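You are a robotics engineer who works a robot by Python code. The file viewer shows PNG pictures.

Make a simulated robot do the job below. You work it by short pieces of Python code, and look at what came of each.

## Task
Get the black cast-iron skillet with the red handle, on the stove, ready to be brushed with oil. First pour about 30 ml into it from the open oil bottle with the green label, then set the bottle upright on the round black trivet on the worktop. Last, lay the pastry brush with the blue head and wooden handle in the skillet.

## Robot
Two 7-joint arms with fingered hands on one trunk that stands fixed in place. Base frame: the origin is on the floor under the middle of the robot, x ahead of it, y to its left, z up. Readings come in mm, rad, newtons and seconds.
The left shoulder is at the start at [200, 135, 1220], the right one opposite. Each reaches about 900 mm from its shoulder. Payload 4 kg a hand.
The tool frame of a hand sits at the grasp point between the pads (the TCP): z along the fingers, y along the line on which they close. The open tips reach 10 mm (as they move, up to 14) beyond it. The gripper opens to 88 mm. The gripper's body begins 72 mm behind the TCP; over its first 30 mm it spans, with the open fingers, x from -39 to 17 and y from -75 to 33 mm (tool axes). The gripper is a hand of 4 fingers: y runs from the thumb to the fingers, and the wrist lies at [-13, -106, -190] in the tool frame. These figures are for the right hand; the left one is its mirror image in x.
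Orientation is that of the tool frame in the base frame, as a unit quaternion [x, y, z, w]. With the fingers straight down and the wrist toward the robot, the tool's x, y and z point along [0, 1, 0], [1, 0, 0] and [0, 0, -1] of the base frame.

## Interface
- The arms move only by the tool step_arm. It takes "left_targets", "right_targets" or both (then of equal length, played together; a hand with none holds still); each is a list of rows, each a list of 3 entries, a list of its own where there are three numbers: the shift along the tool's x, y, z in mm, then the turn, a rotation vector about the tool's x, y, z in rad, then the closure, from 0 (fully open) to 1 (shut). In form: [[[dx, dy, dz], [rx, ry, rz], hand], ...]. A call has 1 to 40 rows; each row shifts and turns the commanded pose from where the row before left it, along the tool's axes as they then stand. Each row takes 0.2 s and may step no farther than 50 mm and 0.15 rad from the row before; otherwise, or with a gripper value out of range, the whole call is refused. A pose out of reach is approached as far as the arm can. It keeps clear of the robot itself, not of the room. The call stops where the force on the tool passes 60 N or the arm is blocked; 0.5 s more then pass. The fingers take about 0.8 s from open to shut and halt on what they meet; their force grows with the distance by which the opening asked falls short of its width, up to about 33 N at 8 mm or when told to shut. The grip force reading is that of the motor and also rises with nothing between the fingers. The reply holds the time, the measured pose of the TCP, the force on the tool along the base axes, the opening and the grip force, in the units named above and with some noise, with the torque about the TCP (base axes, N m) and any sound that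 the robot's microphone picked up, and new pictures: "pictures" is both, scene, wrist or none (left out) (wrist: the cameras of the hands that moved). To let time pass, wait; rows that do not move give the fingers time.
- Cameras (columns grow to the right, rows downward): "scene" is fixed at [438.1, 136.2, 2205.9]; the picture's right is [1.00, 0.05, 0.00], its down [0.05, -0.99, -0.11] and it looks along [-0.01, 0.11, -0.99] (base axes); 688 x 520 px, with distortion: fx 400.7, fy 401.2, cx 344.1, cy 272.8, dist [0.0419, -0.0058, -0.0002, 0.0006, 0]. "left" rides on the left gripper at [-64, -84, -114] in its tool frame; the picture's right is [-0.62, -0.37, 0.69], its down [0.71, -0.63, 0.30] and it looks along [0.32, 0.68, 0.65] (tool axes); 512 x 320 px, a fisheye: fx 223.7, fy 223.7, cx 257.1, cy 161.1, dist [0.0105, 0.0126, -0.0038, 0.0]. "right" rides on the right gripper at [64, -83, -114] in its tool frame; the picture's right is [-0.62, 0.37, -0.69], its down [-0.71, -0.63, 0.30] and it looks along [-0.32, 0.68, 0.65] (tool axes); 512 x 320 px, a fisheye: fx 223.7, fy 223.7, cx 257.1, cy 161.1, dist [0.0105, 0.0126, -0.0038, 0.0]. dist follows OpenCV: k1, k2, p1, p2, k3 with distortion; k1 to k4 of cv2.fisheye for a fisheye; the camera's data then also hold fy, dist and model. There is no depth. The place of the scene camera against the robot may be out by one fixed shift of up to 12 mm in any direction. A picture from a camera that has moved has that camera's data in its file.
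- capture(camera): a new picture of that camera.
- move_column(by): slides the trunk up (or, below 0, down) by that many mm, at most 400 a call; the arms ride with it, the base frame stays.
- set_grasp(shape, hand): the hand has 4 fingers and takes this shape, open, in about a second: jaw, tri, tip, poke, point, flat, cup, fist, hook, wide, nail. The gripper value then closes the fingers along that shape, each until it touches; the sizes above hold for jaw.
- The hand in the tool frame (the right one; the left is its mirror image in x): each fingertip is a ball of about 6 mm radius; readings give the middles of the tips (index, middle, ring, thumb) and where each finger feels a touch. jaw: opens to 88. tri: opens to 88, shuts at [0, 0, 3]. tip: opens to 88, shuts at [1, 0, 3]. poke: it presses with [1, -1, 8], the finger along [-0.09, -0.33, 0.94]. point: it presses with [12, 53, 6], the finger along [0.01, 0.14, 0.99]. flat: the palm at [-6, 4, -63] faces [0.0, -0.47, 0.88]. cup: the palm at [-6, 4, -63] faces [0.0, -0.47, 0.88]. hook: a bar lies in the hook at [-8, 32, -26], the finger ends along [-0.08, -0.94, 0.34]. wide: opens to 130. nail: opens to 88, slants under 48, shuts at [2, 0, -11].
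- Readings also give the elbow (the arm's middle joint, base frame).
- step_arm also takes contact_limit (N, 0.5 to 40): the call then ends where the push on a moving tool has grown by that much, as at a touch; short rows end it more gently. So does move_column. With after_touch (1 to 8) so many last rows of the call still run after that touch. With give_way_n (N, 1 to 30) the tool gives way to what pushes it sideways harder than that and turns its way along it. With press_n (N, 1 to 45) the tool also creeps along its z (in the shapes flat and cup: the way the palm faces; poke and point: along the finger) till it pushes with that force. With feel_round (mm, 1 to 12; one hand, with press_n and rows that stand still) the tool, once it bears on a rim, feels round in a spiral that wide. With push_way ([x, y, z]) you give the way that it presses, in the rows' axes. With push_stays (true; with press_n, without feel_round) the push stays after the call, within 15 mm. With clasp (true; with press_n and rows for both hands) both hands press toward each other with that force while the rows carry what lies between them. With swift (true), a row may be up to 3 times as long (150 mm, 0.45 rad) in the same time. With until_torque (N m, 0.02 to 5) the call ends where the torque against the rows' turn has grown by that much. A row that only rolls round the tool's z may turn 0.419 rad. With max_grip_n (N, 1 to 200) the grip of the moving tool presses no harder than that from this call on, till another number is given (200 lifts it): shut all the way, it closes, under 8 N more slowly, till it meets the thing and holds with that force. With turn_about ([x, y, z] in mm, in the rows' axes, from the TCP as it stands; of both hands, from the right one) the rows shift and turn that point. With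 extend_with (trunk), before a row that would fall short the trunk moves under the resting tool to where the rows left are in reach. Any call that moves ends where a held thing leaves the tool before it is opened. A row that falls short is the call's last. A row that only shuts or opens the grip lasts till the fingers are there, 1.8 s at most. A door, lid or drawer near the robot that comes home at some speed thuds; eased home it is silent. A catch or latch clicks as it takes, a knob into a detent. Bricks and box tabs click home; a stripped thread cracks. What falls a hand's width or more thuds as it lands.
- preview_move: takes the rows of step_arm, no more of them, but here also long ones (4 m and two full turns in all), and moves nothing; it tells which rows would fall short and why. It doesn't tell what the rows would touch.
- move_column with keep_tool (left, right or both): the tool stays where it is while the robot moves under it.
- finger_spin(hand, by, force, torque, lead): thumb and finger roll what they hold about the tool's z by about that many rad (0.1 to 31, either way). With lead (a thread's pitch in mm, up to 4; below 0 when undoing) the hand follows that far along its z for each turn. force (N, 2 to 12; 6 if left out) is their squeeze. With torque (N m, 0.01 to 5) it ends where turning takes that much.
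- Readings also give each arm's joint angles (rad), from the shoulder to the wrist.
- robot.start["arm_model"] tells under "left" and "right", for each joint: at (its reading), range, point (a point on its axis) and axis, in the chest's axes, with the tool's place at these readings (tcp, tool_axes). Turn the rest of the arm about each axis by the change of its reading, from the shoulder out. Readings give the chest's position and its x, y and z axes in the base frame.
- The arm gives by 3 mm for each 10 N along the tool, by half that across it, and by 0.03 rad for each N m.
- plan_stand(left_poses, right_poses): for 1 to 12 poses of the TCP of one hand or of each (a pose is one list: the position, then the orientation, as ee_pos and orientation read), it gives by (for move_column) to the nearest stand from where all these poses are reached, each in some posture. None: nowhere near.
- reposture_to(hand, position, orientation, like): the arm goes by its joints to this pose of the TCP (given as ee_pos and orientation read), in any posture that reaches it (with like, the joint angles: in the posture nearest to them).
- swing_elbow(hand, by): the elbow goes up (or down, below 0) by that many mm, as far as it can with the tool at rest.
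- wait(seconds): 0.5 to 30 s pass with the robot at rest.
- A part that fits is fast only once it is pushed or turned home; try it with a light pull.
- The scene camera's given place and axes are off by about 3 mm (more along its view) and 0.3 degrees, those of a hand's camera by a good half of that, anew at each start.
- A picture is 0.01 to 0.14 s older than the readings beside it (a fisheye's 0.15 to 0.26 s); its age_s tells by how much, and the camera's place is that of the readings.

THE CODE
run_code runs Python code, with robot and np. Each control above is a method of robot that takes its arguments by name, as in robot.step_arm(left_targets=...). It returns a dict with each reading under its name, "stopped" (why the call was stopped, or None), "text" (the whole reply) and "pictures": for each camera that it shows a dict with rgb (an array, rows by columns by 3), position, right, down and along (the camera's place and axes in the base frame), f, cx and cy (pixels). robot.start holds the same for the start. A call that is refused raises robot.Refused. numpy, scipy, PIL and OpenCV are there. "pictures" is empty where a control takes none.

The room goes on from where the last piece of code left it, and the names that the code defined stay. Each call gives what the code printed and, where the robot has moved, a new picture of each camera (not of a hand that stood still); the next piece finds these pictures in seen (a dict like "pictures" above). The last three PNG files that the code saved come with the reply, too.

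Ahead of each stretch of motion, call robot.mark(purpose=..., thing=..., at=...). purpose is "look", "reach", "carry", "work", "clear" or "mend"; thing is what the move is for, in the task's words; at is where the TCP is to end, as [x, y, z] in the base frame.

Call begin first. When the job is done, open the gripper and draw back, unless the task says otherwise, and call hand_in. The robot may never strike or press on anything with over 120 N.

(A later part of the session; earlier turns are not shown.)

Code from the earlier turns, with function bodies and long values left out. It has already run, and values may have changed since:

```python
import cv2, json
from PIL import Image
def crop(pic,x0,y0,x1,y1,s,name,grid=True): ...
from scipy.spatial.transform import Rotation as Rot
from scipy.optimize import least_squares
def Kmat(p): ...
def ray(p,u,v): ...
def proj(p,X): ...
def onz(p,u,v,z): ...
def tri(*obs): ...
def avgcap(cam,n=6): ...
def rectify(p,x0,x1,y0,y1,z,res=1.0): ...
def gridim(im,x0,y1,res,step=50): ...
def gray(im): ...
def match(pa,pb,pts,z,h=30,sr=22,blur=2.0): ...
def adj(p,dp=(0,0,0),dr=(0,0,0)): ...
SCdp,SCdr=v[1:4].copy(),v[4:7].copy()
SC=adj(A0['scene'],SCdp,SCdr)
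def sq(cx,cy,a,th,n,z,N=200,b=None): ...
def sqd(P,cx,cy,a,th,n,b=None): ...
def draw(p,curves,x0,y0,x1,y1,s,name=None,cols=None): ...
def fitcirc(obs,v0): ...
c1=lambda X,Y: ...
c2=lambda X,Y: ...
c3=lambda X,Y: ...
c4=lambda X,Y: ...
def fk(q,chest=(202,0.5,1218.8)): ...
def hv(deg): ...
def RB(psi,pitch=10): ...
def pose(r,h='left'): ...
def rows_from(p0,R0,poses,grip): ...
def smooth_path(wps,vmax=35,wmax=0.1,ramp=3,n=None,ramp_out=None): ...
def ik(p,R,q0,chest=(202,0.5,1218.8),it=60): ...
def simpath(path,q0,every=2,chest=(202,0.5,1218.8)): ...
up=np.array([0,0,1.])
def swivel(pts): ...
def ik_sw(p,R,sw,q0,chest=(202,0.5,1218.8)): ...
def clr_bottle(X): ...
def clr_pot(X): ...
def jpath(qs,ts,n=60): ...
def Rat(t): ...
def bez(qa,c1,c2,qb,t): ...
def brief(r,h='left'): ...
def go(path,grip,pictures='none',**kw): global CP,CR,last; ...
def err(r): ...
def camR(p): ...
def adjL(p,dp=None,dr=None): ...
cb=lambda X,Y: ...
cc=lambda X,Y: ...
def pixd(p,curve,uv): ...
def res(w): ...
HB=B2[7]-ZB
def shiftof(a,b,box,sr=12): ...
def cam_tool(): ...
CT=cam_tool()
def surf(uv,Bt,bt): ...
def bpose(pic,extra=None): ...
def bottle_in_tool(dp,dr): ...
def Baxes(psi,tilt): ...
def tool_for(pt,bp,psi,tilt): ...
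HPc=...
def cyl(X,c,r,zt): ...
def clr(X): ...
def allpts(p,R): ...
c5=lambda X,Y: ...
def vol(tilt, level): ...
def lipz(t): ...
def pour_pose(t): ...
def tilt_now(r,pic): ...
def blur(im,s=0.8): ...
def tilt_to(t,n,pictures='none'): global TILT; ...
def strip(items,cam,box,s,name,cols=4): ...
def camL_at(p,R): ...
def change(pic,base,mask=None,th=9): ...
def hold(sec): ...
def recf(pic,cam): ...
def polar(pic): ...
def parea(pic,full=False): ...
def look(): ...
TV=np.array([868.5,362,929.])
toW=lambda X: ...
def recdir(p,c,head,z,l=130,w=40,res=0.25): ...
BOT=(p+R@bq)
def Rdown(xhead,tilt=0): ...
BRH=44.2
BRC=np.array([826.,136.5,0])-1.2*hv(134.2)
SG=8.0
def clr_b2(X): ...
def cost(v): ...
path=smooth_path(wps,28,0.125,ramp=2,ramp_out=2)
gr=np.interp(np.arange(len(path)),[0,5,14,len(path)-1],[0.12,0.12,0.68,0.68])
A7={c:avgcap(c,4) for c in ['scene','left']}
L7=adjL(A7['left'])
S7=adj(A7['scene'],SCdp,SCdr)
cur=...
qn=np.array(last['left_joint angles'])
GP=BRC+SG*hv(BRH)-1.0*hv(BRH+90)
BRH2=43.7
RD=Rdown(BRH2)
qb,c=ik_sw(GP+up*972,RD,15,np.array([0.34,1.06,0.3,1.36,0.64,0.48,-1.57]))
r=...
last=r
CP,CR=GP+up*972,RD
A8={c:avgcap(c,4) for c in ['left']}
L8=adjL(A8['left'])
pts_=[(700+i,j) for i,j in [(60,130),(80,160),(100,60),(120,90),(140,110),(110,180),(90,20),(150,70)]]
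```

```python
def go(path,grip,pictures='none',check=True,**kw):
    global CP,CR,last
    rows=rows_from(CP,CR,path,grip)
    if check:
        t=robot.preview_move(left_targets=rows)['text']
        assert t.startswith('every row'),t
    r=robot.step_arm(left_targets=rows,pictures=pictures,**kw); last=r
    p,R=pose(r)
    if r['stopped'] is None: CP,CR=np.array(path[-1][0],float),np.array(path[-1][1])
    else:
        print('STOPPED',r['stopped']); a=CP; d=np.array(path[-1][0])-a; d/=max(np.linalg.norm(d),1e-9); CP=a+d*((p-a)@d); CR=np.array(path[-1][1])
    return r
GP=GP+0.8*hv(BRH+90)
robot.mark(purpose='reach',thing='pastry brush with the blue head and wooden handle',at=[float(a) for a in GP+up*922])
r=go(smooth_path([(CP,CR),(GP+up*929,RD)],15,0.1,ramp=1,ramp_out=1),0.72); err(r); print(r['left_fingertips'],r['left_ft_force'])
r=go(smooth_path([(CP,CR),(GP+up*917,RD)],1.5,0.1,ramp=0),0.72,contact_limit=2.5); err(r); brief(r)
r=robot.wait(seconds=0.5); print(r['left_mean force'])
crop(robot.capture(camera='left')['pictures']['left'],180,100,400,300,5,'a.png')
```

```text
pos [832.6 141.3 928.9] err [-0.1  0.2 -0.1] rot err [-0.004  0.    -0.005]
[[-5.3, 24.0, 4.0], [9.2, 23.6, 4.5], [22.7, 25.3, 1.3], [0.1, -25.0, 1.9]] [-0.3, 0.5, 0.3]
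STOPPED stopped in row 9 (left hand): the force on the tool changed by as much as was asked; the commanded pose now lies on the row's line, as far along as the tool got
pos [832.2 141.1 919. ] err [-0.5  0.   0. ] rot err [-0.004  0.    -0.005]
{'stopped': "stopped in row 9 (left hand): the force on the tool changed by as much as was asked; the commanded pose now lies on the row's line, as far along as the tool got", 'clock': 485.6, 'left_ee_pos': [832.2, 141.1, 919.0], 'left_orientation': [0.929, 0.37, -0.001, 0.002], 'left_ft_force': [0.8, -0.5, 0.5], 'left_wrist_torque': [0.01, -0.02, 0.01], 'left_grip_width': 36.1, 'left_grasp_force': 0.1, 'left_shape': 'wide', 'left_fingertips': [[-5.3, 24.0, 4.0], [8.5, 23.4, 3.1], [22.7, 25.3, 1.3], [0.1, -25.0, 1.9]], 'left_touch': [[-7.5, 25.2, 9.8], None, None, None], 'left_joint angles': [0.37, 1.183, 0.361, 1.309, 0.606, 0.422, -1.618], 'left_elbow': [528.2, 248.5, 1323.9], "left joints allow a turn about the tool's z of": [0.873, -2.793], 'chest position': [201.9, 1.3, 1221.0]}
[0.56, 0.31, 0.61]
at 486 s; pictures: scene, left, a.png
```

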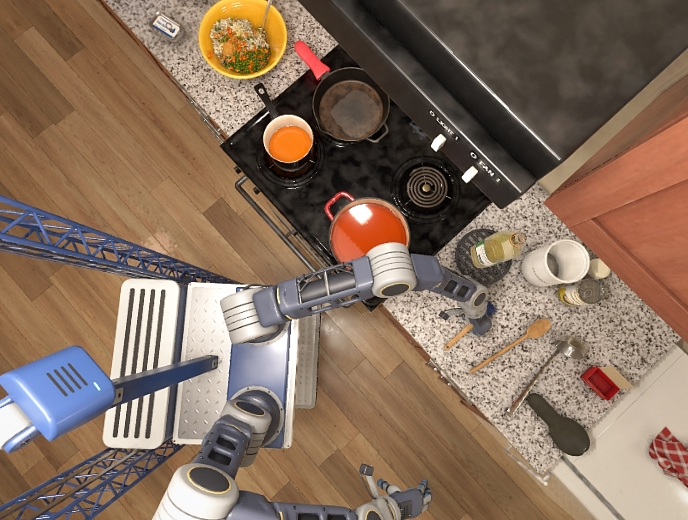

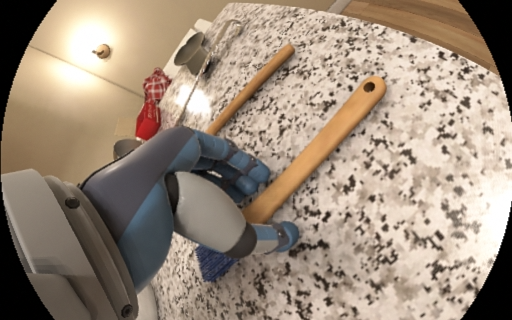

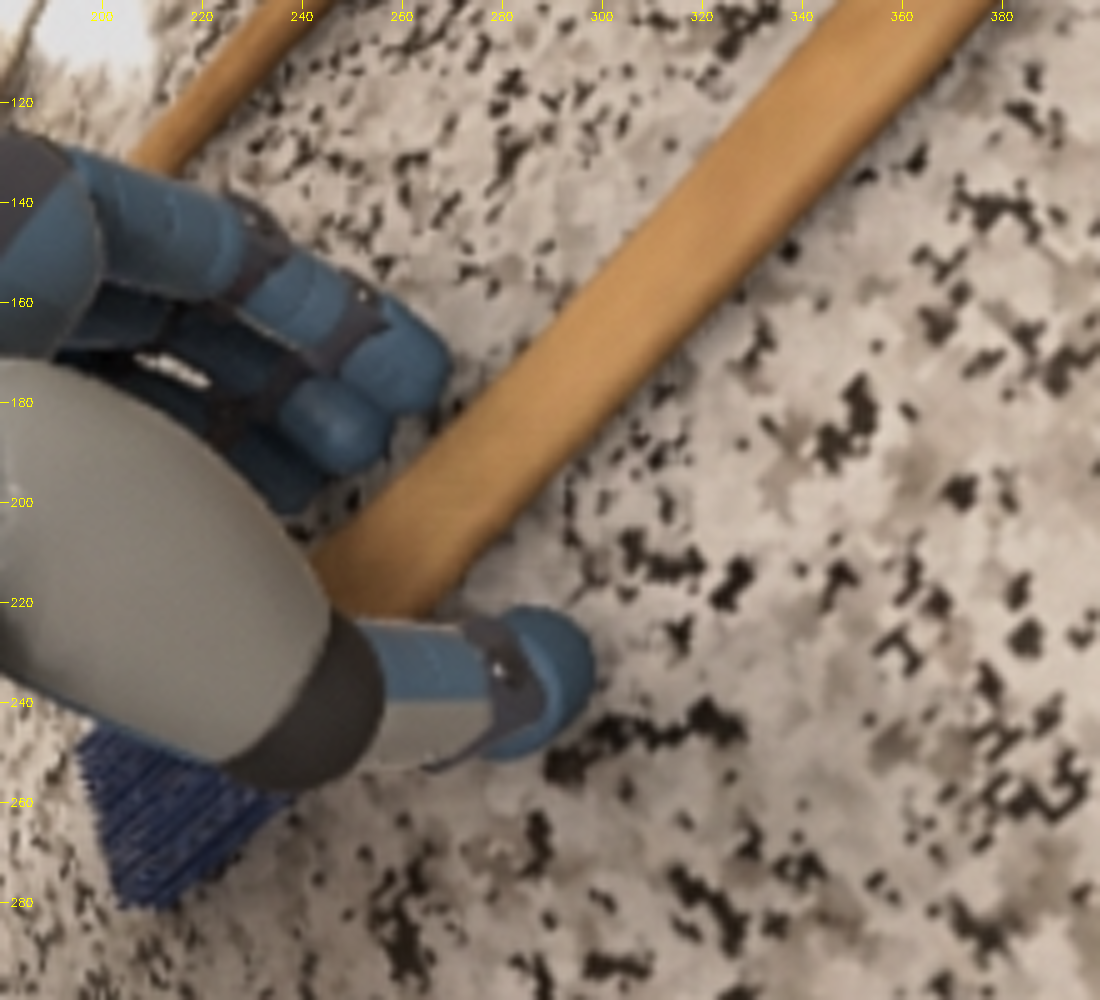

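```python
r=go([(CP+up*0.3,CR)]*3,[0.8,0.9,1.0],max_grip_n=8); brief(r)
refB=avgcap('left',2); pB,RBr=pose(r)
assert r['left_grip_width']>10
robot.mark(purpose='carry',thing='pastry brush, to the skillet',at=[423.,824.,958.])
r=go([(CP+up*z,CR) for z in (5,13,23,35)],1.0); brief(r)
nowB=avgcap('left',2)
Image.fromarray(np.hstack([cv2.resize(q['rgb'][40:310,170:420],None,fx=3,fy=3,interpolation=cv2.INTER_CUBIC) for q in (refB,nowB)])).save('a.png')
```

```text
{'stopped': None, 'clock': 487.7, 'left_ee_pos': [832.3, 140.8, 919.5], 'left_orientation': [0.929, 0.37, -0.001, 0.002], 'left_ft_force': [0.6, -0.6, 1.6], 'left_mean force': [0.4, -0.31, 1.24], 'left_wrist_torque': [-0.02, 0.02, -0.04], 'left_grip_width': 21.1, 'left_grasp_force': 7.7, 'left_shape': 'wide', 'left_fingertips': [[-4.7, 14.7, 2.0], [9.1, 15.6, 3.2], [24.7, 16.8, 1.4], [-0.6, -12.9, 1.4]], 'left_touch': [[-5.0, 9.6, 3.7], [11.1, 10.4, 3.0], [24.4, 11.8, 3.4], [0.1, -9.3, 2.5]], 'left_joint angles': [0.368, 1.182, 0.36, 1.307, 0.604, 0.424, -1.616], 'left_elbow': [529.8, 249.7, 1324.1], "left joints allow a turn about the tool's z of": [0.873, -2.793], 'chest position': [201.9, 1.3, 1221.1]}
STOPPED stopped in row 4 (left hand): the held thing left the tool; the commanded pose is now the measured one
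{'stopped': 'stopped in row 4 (left hand): the held thing left the tool; the commanded pose is now the measured one', 'clock': 488.9, 'left_ee_pos': [833.1, 141.3, 936.0], 'left_orientation': [0.929, 0.37, -0.001, 0.002], 'left_ft_force': [0.3, 1.0, 0.2], 'left_wrist_torque': [0.02, -0.02, -0.01], 'left_grip_width': 7.0, 'left_grasp_force': 0.1, 'left_shape': 'wide', 'left_fingertips': [[-4.7, 10.0, 2.7], [9.1, 8.5, 3.6], [23.3, 9.2, 0.0], [0.2, -10.0, 2.6]], 'left_joint angles': [0.367, 1.147, 0.354, 1.323, 0.599, 0.438, -1.593], 'left_elbow': [523.8, 245.3, 1339.0], "left joints allow a turn about the tool's z of": [0.873, -2.793], 'chest position': [201.9, 1.3, 1221.1]}
at 489 s; pictures: scene, left, a.png
```

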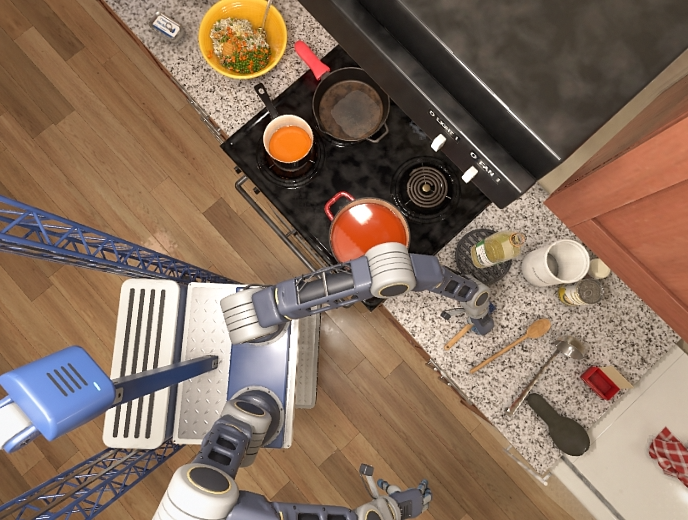

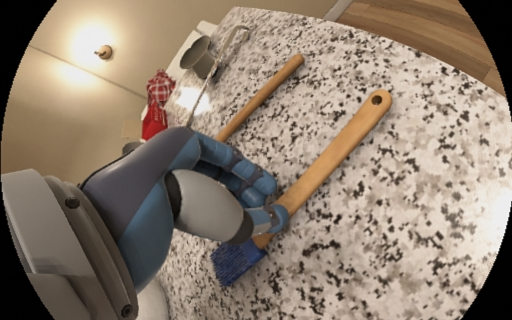

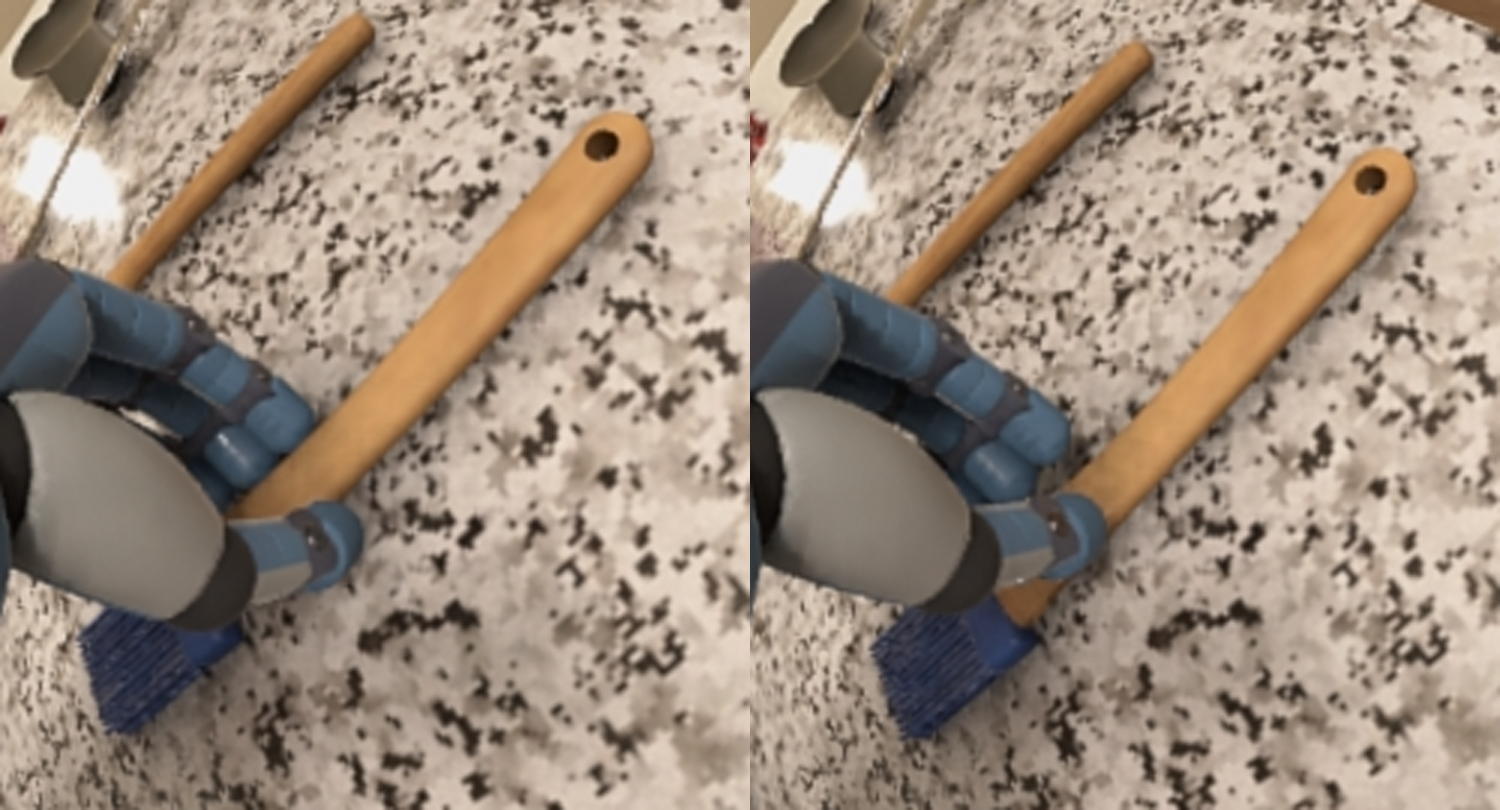

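```python
CP,CR=pose(last)
robot.mark(purpose='mend',thing='pastry brush: grip anew with the nails',at=[float(a) for a in BRC+22*hv(BRH)+up*916])
r=robot.set_grasp(shape='nail',hand='left'); last=r; brief(r)
A9=avgcap('left',3); L9=adjL(A9)
Image.fromarray(np.vstack([recdir(q,BRC,BRH,z) for q,z in ((L8,917),(adjL(nowB),917),(L9,917))])).save('a.png')
```

```text
{'stopped': None, 'clock': 489.9, 'left_ee_pos': [833.0, 141.2, 935.9], 'left_orientation': [0.929, 0.37, -0.001, 0.002], 'left_ft_force': [0.1, -0.3, -0.8], 'left_wrist_torque': [0.03, 0.0, -0.03], 'left_grip_width': 79.8, 'left_grasp_force': 0.0, 'left_shape': 'nail', 'left_fingertips': [[-1.3, 45.8, 2.7], [6.7, -4.5, -37.3], [21.4, -7.4, -44.7], [0.4, -47.8, 1.5]], 'left_joint angles': [0.367, 1.147, 0.354, 1.323, 0.599, 0.438, -1.593], 'left_elbow': [523.8, 245.3, 1339.0], 'chest position': [201.9, 1.3, 1221.0]}
at 490 s; pictures: scene, left, a.png
```

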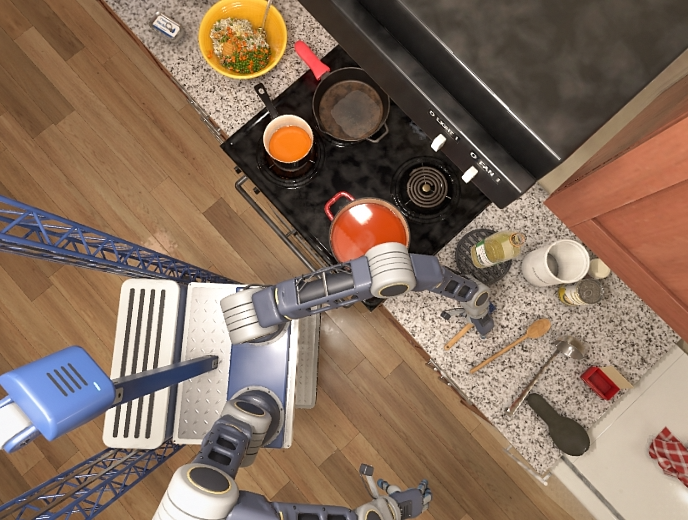

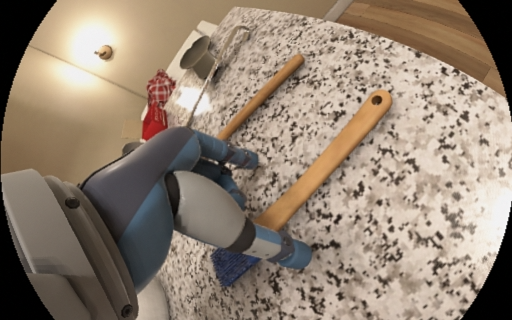

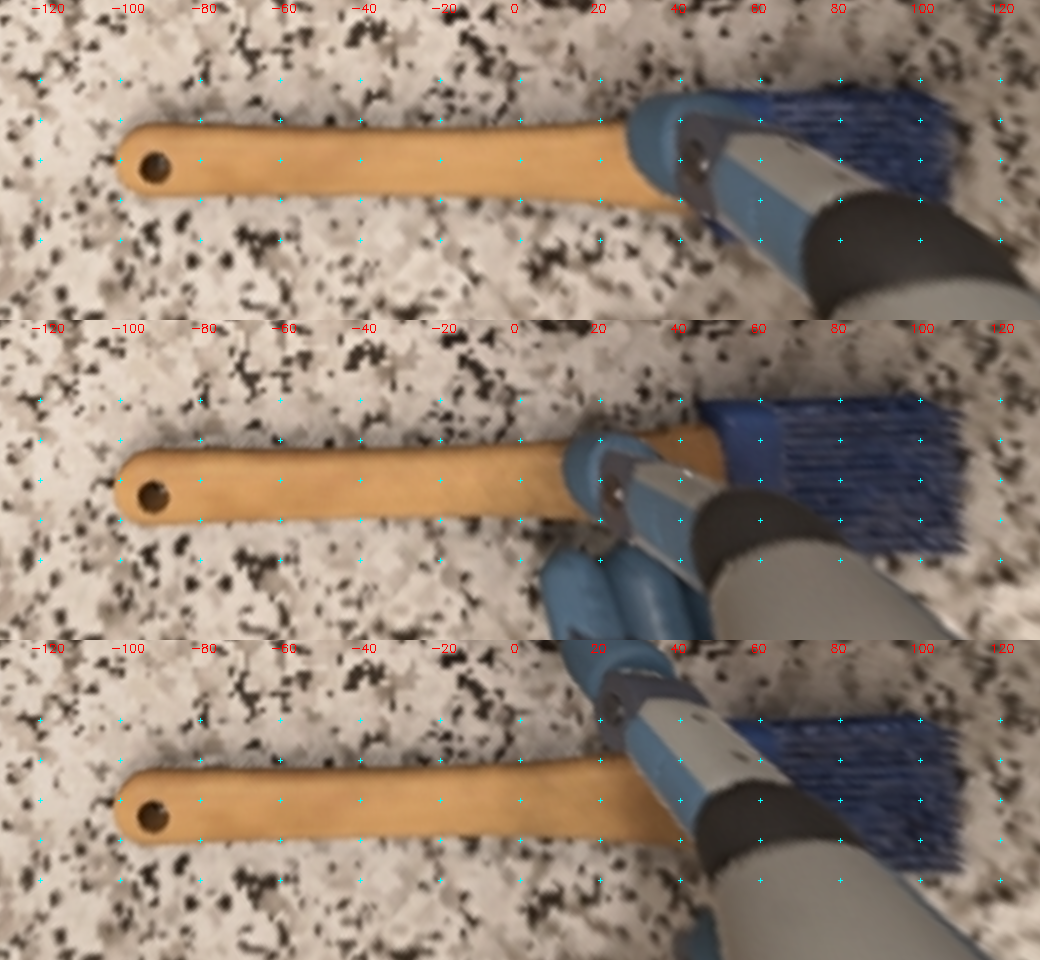

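```python
BRH2=45.0; RD=Rdown(BRH2); GP=BRC+24*hv(BRH)+0.2*hv(BRH+90)
path=smooth_path([(CP,CR),(GP+up*922,RD)],6,0.1,ramp=1,ramp_out=1)
r=go(path,np.linspace(0.2,0.64,len(path))); err(r); brief(r)
crop(robot.capture(camera='left')['pictures']['left'],180,100,400,300,5,'a.png')
```

```text
pos [843.4 152.1 921.9] err [-0.5 -0.4 -0.1] rot err [-0.     0.     0.005]
{'stopped': None, 'clock': 491.5, 'left_ee_pos': [843.4, 152.1, 921.9], 'left_orientation': [0.923, 0.385, 0.0, 0.0], 'left_ft_force': [0.2, -0.3, -0.1], 'left_wrist_torque': [0.01, 0.0, 0.01], 'left_grip_width': 47.9, 'left_grasp_force': 0.1, 'left_shape': 'nail', 'left_fingertips': [[-1.5, 25.0, -10.2], [6.8, -2.6, -39.2], [21.1, -6.1, -47.5], [-0.8, -30.9, -5.2]], 'left_joint angles': [0.36, 1.194, 0.335, 1.255, 0.597, 0.445, -1.576], 'left_elbow': [530.9, 246.2, 1321.0], "left joints allow a turn about the tool's z of": [0.873, -2.618], 'chest position': [201.9, 1.3, 1221.0]}
at 492 s; pictures: scene, left, a.png
```

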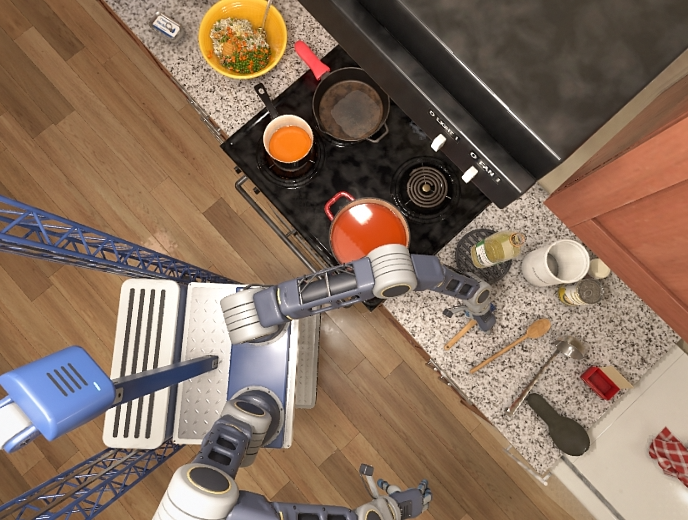

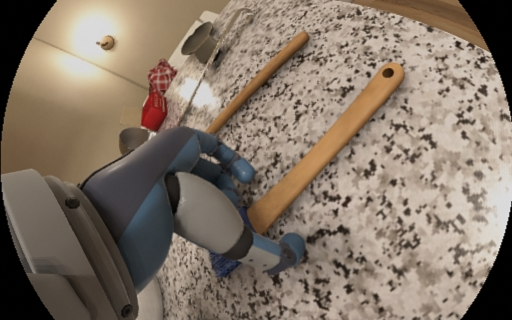

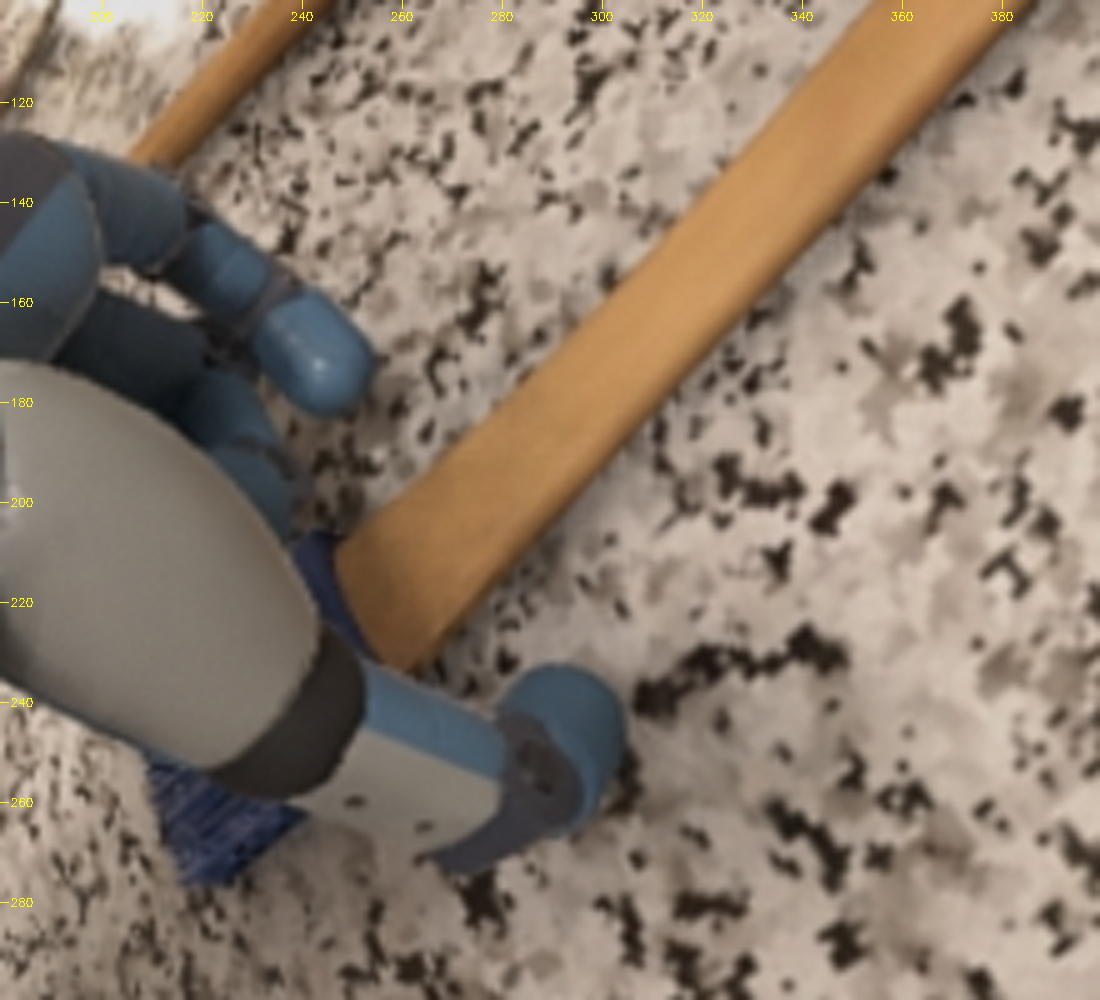

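```python
r=go([(GP+up*z,RD) for z in (918,914.5,912)],0.64); err(r); brief(r)
pic=robot.capture(camera='left')['pictures']['left']; crop(pic,180,100,400,300,5,'a.png')
Image.fromarray(recdir(adjL(pic),BRC,BRH,916)).save('b.png')
```

```text
pos [844.5 152.2 911. ] err [ 0.6 -0.3 -1. ] rot err [0.    0.    0.005]
{'stopped': None, 'clock': 492.7, 'left_ee_pos': [844.5, 152.2, 911.0], 'left_orientation': [0.923, 0.385, 0.0, 0.0], 'left_ft_force': [-0.5, 0.6, 0.0], 'left_wrist_torque': [-0.01, 0.01, 0.0], 'left_grip_width': 32.2, 'left_grasp_force': 0.0, 'left_shape': 'nail', 'left_fingertips': [[-2.2, 21.8, -10.5], [6.8, -2.6, -39.2], [21.1, -6.1, -47.5], [-0.5, -23.0, -11.9]], 'left_joint angles': [0.361, 1.216, 0.342, 1.243, 0.593, 0.436, -1.585], 'left_elbow': [534.7, 246.9, 1313.8], "left joints allow a turn about the tool's z of": [0.698, -2.618], 'chest position': [201.9, 1.3, 1221.0]}
at 493 s; pictures: scene, left, a.png, b.png
```

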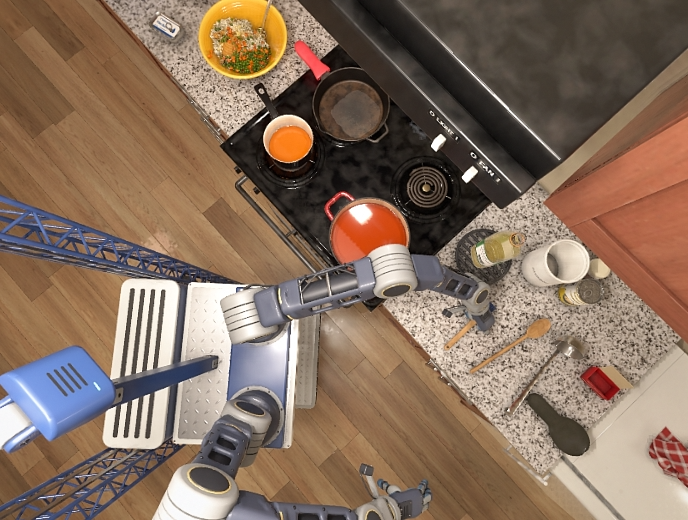

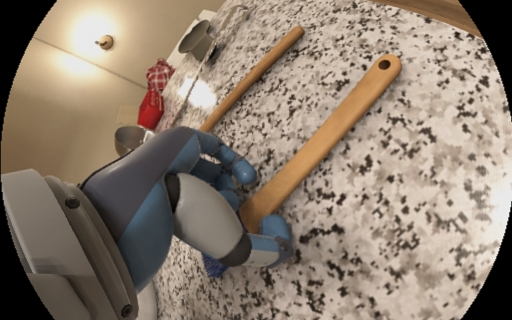

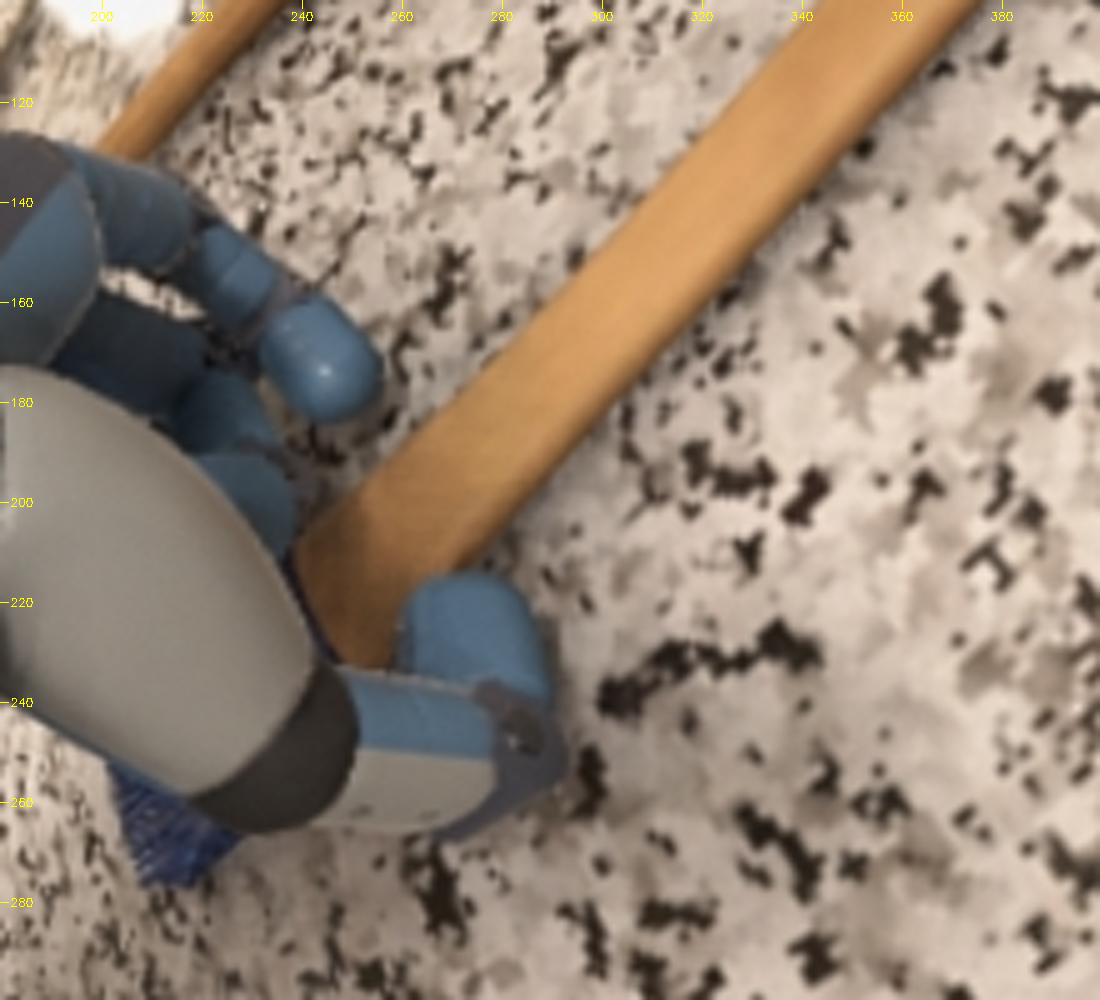

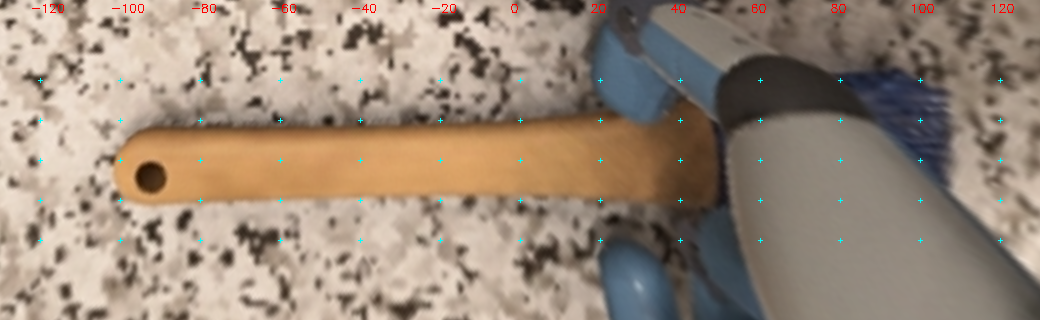

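```python
Z=[[0,0,0],[0,0,0]]
r=robot.step_arm(left_targets=[Z+[0.64]]*6,press_n=3,pictures='none'); brief(r)
if r['left_mean force'][2]<1.5 and not r.get('left_touch'):
    r=robot.step_arm(left_targets=[Z+[0.64]]*4,press_n=3,pictures='none'); brief(r)
r=robot.step_arm(left_targets=[Z+[1.0]]*2,press_n=3,max_grip_n=5,pictures='none'); brief(r); last=r
refB=avgcap('left',2); crop(refB,180,100,400,300,5,'a.png')
```

```text
{'stopped': None, 'clock': 494.2, 'left_ee_pos': [844.4, 152.7, 904.9], 'left_orientation': [0.923, 0.385, 0.0, 0.0], 'left_ft_force': [-0.4, 0.0, 1.3], 'left_mean force': [-0.3, -0.08, 0.11], 'left_wrist_torque': [-0.02, -0.01, 0.0], 'left_grip_width': 32.2, 'left_grasp_force': 0.1, 'left_shape': 'nail', 'left_fingertips': [[-2.2, 21.8, -10.5], [6.2, -1.8, -40.1], [21.1, -6.1, -47.5], [-0.5, -23.0, -11.9]], 'left_touch': [[-4.9, 19.2, -4.6], None, None, None], 'left_joint angles': [0.363, 1.234, 0.346, 1.234, 0.592, 0.431, -1.592], 'left_elbow': [533.6, 249.1, 1307.3], "left joints allow a turn about the tool's z of": [0.698, -2.618], 'chest position': [201.9, 1.3, 1221.0]}
{'stopped': None, 'clock': 496.1, 'left_ee_pos': [844.4, 152.8, 904.6], 'left_orientation': [0.923, 0.385, 0.0, 0.0], 'left_ft_force': [-0.4, 0.5, 3.7], 'left_mean force': [-0.65, 0.22, 4.1], 'left_wrist_torque': [-0.02, 0.03, 0.0], 'left_grip_width': 18.2, 'left_grasp_force': 5.5, 'left_shape': 'nail', 'left_fingertips': [[-2.1, 13.8, -11.1], [6.6, -2.4, -47.2], [21.1, -5.3, -52.3], [-1.9, -17.2, -11.5]], 'left_touch': [[-3.2, 10.3, -8.5], None, None, [-1.2, -12.0, -9.9]], 'left_joint angles': [0.363, 1.234, 0.346, 1.234, 0.592, 0.429, -1.592], 'left_elbow': [533.6, 249.1, 1307.3], "left joints allow a turn about the tool's z of": [0.698, -2.618], 'chest position': [201.7, 1.3, 1221.1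]}
at 496 s; pictures: scene, left, a.png
```

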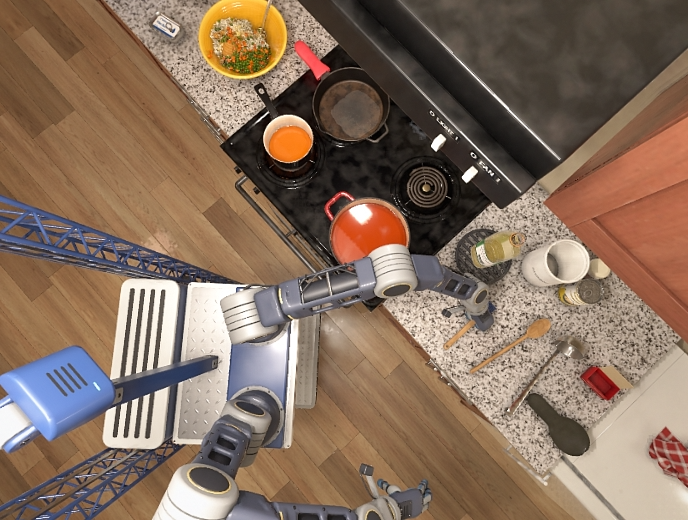

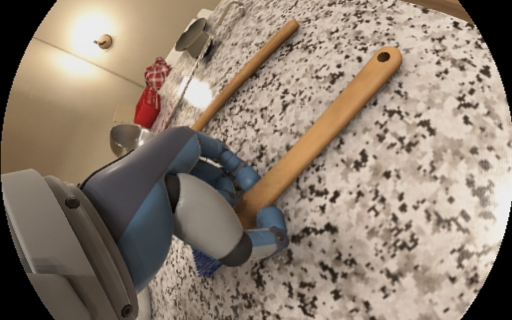

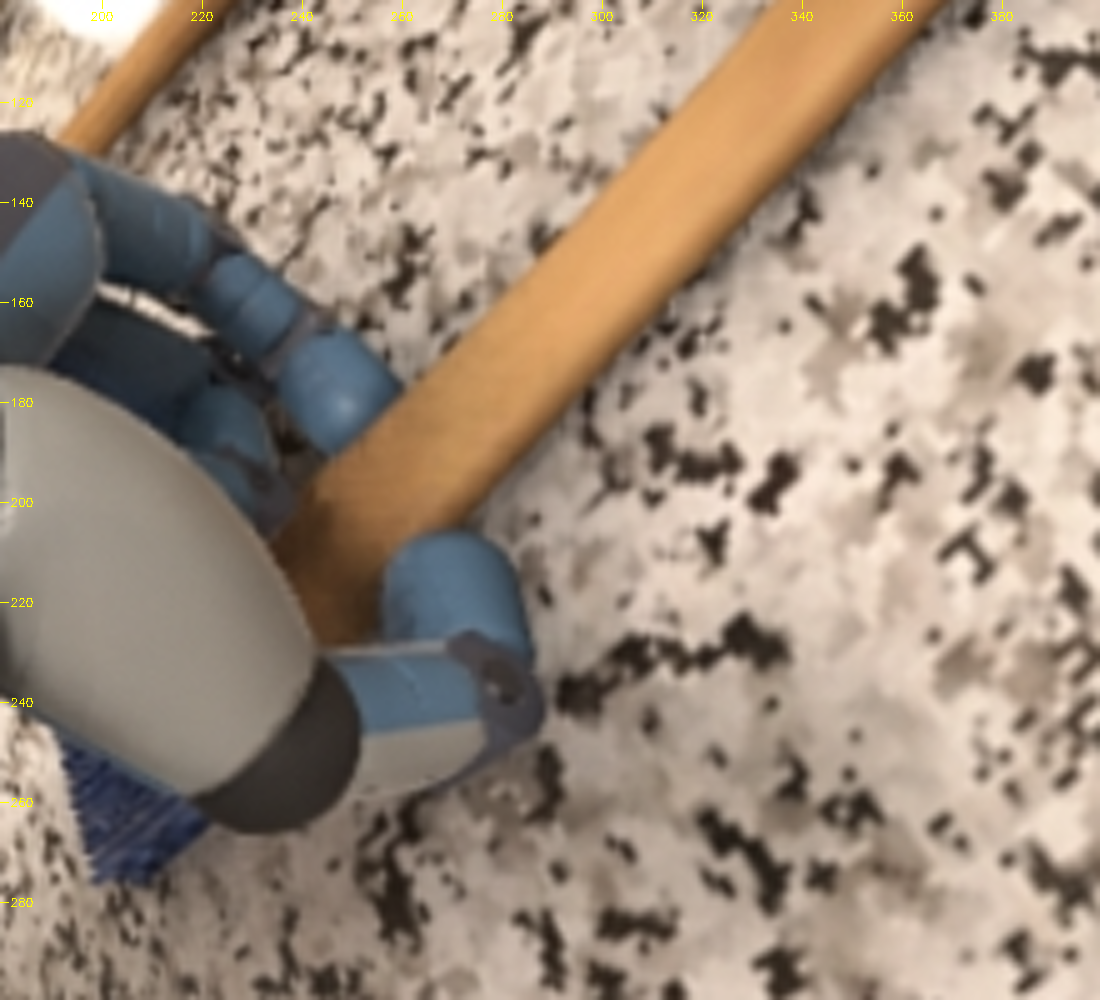

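```python
pB,RBr=pose(last); CP=np.array([GP[0],GP[1],pB[2]-0.5]); CR=RD
robot.mark(purpose='carry',thing='pastry brush, to the skillet',at=[423.,824.,950.])
r=go([(CP+up*z,CR) for z in (4,11,19,27,35)],1.0); brief(r); err(r)
nowB=avgcap('left',2)
Image.fromarray(np.hstack([cv2.resize(q['rgb'][20:310,170:430],None,fx=3,fy=3,interpolation=cv2.INTER_CUBIC) for q in (refB,nowB)])).save('a.png')
```

```text
{'stopped': None, 'clock': 497.6, 'left_ee_pos': [843.2, 152.6, 939.4], 'left_orientation': [0.923, 0.385, 0.0, 0.0], 'left_ft_force': [-0.2, -1.1, -1.0], 'left_wrist_torque': [0.02, -0.03, -0.02], 'left_grip_width': 17.8, 'left_grasp_force': 5.0, 'left_shape': 'nail', 'left_fingertips': [[-2.2, 14.2, -10.3], [7.1, -2.2, -47.0], [21.1, -5.3, -52.3], [-1.7, -17.8, -11.0]], 'left_touch': [[-2.4, 9.2, -9.6], None, None, [-1.2, -11.8, -10.8]], 'left_joint angles': [0.36, 1.157, 0.333, 1.274, 0.586, 0.457, -1.552], 'left_elbow': [526.2, 243.4, 1331.0], "left joints allow a turn about the tool's z of": [0.873, -2.618], 'chest position': [201.9, 1.3, 1221.0]}
pos [843.2 152.6 939.4] err [-0.7  0.1  0.3] rot err [0.    0.    0.005]
at 498 s; pictures: scene, left, a.png
```

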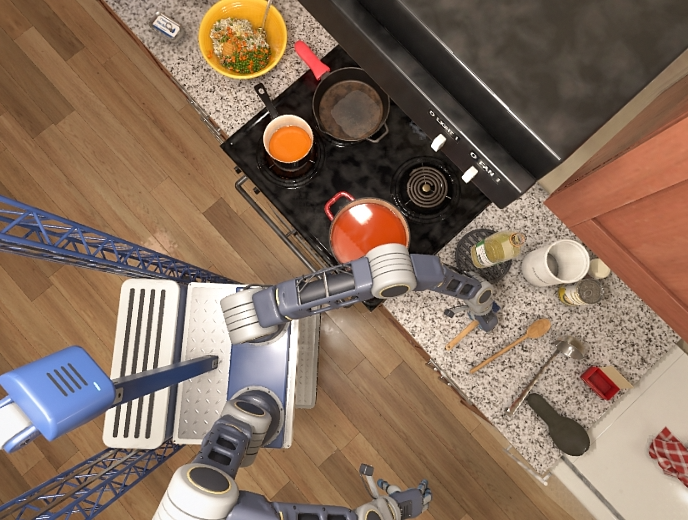

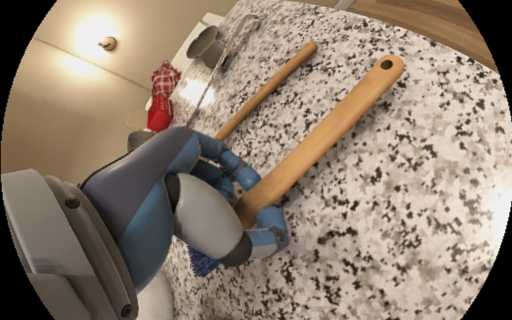

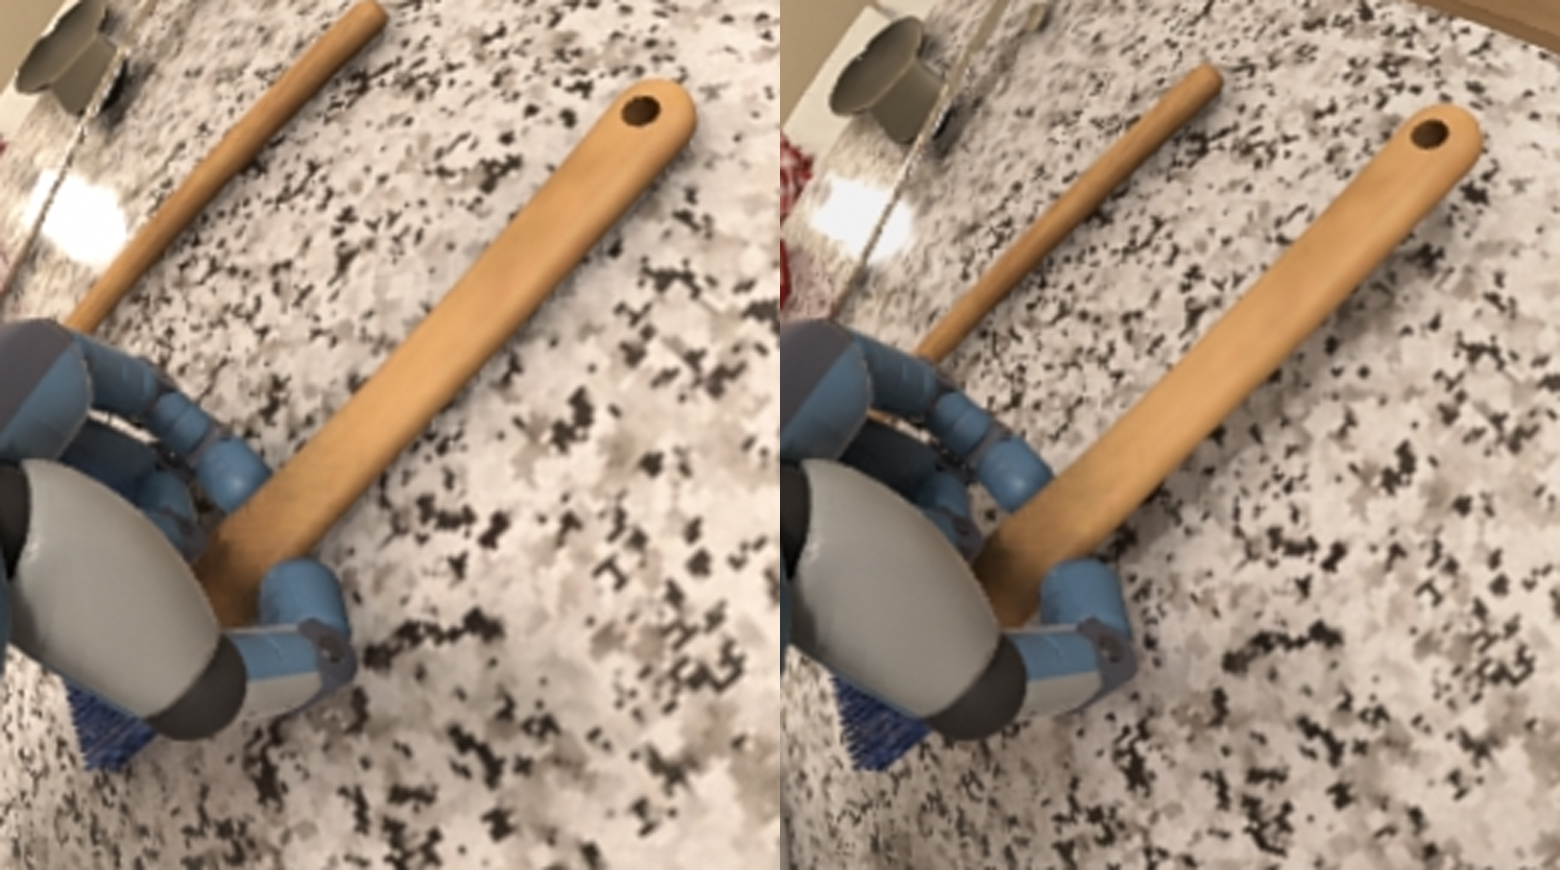

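```python
def hole(pic,c):
    g=gray(pic['rgb']); x,y=int(round(c[0])),int(round(c[1])); w=g[y-6:y+7,x-6:x+7]; m=np.clip(np.median(w)*0.75-w,0,None)
    Y,X=np.mgrid[y-6:y+7,x-6:x+7]; return np.array([(m*X).sum(),(m*Y).sum()])/m.sum()
h0=hole(refB,(383.3,56.5)); H0=onz(CT,*h0,-13.2); print(h0,H0)
PIV=np.array([-1.8,-1.3,-10.3])
def brush_rot(pic,c):
    h=hole(pic,c)
    s=least_squares(lambda w:proj(CT,PIV+Rot.from_rotvec([0,w[0],w[1]]).apply(H0-PIV))[0]-h,[0,0]); return h,np.degrees(s.x)
h1,a1=brush_rot(nowB,(386,64.3)); print(h1,a1)
robot.wait(seconds=2); h2,a2=brush_rot(avgcap('left',2),h1); print(h2,a2)
ax0=(PIV-np.array([H0[0],H0[1],PIV[2]+1])); ax0/=np.linalg.norm(ax0); print(ax0)
def brush_pts(a):
    M=Rot.from_rotvec([0,np.radians(a[0]),np.radians(a[1])]); e=H0+[0,0,4]-ax0*10.5
    return PIV+M.apply(np.array([e,e+ax0*105,e+ax0*210])-PIV)
print(brush_pts(a2))
HE=150
wps=[(CP,CR),(np.array([805,185,1040.]),Rdown(52)),(np.array([722,320,1115.]),Rdown(78)),(np.array([672,520,1110.]),Rdown(108)),(np.array([545,715,1070.]),Rdown(137)),(np.array([408,833,1012.]),Rdown(HE))]
path=smooth_path(wps,32,0.09,ramp=3,ramp_out=4); print(len(path))
BRP=np.vstack([np.linspace(*brush_pts(a2)[[0,2]],8)+[0,y,4] for y in (-18,18)])
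for p,R in path[::2]+[path[-1]]:
    X=p+HPc@R.T; Y=p+BRP@R.T; c=clr(X); d=clr(Y); print(p.round(),'bottle',round(clr_b2(X)),round(clr_b2(Y)),'pot',c['pot'],d['pot'],'sk',d['sk'],'sp',c['sp'],'back',c['back'],d['back'])
qq=simpath(path+[(np.array([408,833,945.]),Rdown(HE))],last['left_joint angles'],5)
print(robot.preview_move(left_targets=rows_from(CP,CR,path,1))['text'])
```

```text
[385.726  56.015] [-116.719   -2.981  -13.2  ]
[387.822  64.162] [ 4.187 -0.749]
[387.662  64.466] [ 4.408 -0.888]
[ 1.     0.015 -0.009]
[[-126.768   -1.193    0.528]
 [ -22.153   -1.283   -8.453]
 [  82.462   -1.372  -17.433]]
33
[842. 154. 946.] bottle 51 90 pot 135 249 sk 597 sp 561 back 273 262
[830. 162. 983.] bottle 71 79 pot 145 225 sk 581 sp 552 back 279 264
[ 806.  183. 1037.] bottle 90 57 pot 155 189 sk 548 sp 536 back 289 265
[ 776.  221. 1077.] bottle 83 38 pot 116 149 sk 498 sp 507 back 292 260
[ 746.  270. 1102.] bottle 46 31 pot 81 115 sk 439 sp 474 back 272 249
[ 720.  325. 1116.] bottle 38 74 pot 70 94 sk 378 sp 443 back 245 232
[ 703.  386. 1120.] bottle 61 101 pot 73 86 sk 320 sp 411 back 211 208
[ 690.  447. 1118.] bottle 93 99 pot 69 88 sk 265 sp 369 back 175 181
[ 676.  508. 1112.] bottle 148 95 pot 70 91 sk 213 sp 330 back 142 158
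[ 653.  566. 1104.] bottle 215 127 pot 80 94 sk 165 sp 290 back 119 143
[ 622.  620. 1094.] bottle 281 182 pot 100 103 sk 128 sp 248 back 106 137
[ 585.  670. 1083.] bottle 314 244 pot 128 120 sk 108 sp 206 back 101 139
[ 544.  716. 1070.] bottle 355 305 pot 162 144 sk 89 sp 166 back 99 137
[ 500.  757. 1053.] bottle 401 365 pot 179 173 sk 67 sp 132 back 100 128
[ 454.  796. 1033.] bottle 451 425 pot 189 207 sk 43 sp 103 back 104 124
[ 422.  822. 1018.] bottle 487 466 pot 196 235 sk 27 sp 89 back 108 123
[ 408.  833. 1012.] bottle 502 484 pot 201 245 sk 20 sp 83 back 110 122
[ 408.  833. 1012.] bottle 502 484 pot 201 245 sk 20 sp 83 back 110 122
0 tcp [842. 154. 946.] q [ 0.36  1.14  0.33  1.29  0.59  0.46 -1.54] elb [ 525.  245. 1338.] wr [ 775.  237. 1136.] err 0.0
5 tcp [ 792.  200. 1060.] q [ 0.48  0.8   0.32  1.59  0.65  0.44 -1.46] elb [ 458.  255. 1445.] wr [ 712.  271. 1249.] err 0.0
10 tcp [ 720.  325. 1116.] q [ 0.68  0.57  0.26  1.8   0.78  0.37 -1.37] elb [ 381.  270. 1504.] wr [ 618.  358. 1306.] err 0.0
15 tcp [ 684.  478. 1115.] q [ 0.77  0.62  0.07  1.68  0.8   0.37 -1.2 ] elb [ 374.  302. 1490.] wr [ 577.  468. 1305.] err 0.0
20 tcp [ 622.  620. 1094.] q [ 0.86  0.76 -0.11  1.5   0.82  0.38 -1.03] elb [ 377.  346. 1456.] wr [ 527.  573. 1284.] err 0.0
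25 tcp [ 522.  737. 1062.] q [ 1.02  0.91 -0.22  1.32  0.86  0.41 -0.94] elb [ 356.  400. 1412.] wr [ 444.  664. 1251.] err 0.0
30 tcp [ 422.  822. 1018.] q [ 1.19  1.1  -0.26  1.07  0.88  0.47 -0.91] elb [ 316.  452. 1351.] wr [ 356.  738. 1208.] err 0.0
33 tcp [408. 833. 945.] q [ 1.25  1.25 -0.21  0.99  0.92  0.4  -0.97] elb [ 306.  473. 1298.] wr [ 344.  748. 1135.] err 0.0
every row is in reach
left fingertips at the last pose, as now bent (base frame): [[415.0, 842.0, 1021.0], [399.0, 833.0, 1058.0], [385.0, 837.0, 1064.0], [399.0, 815.0, 1022.0]]
at 500 s; pictures: scene
```

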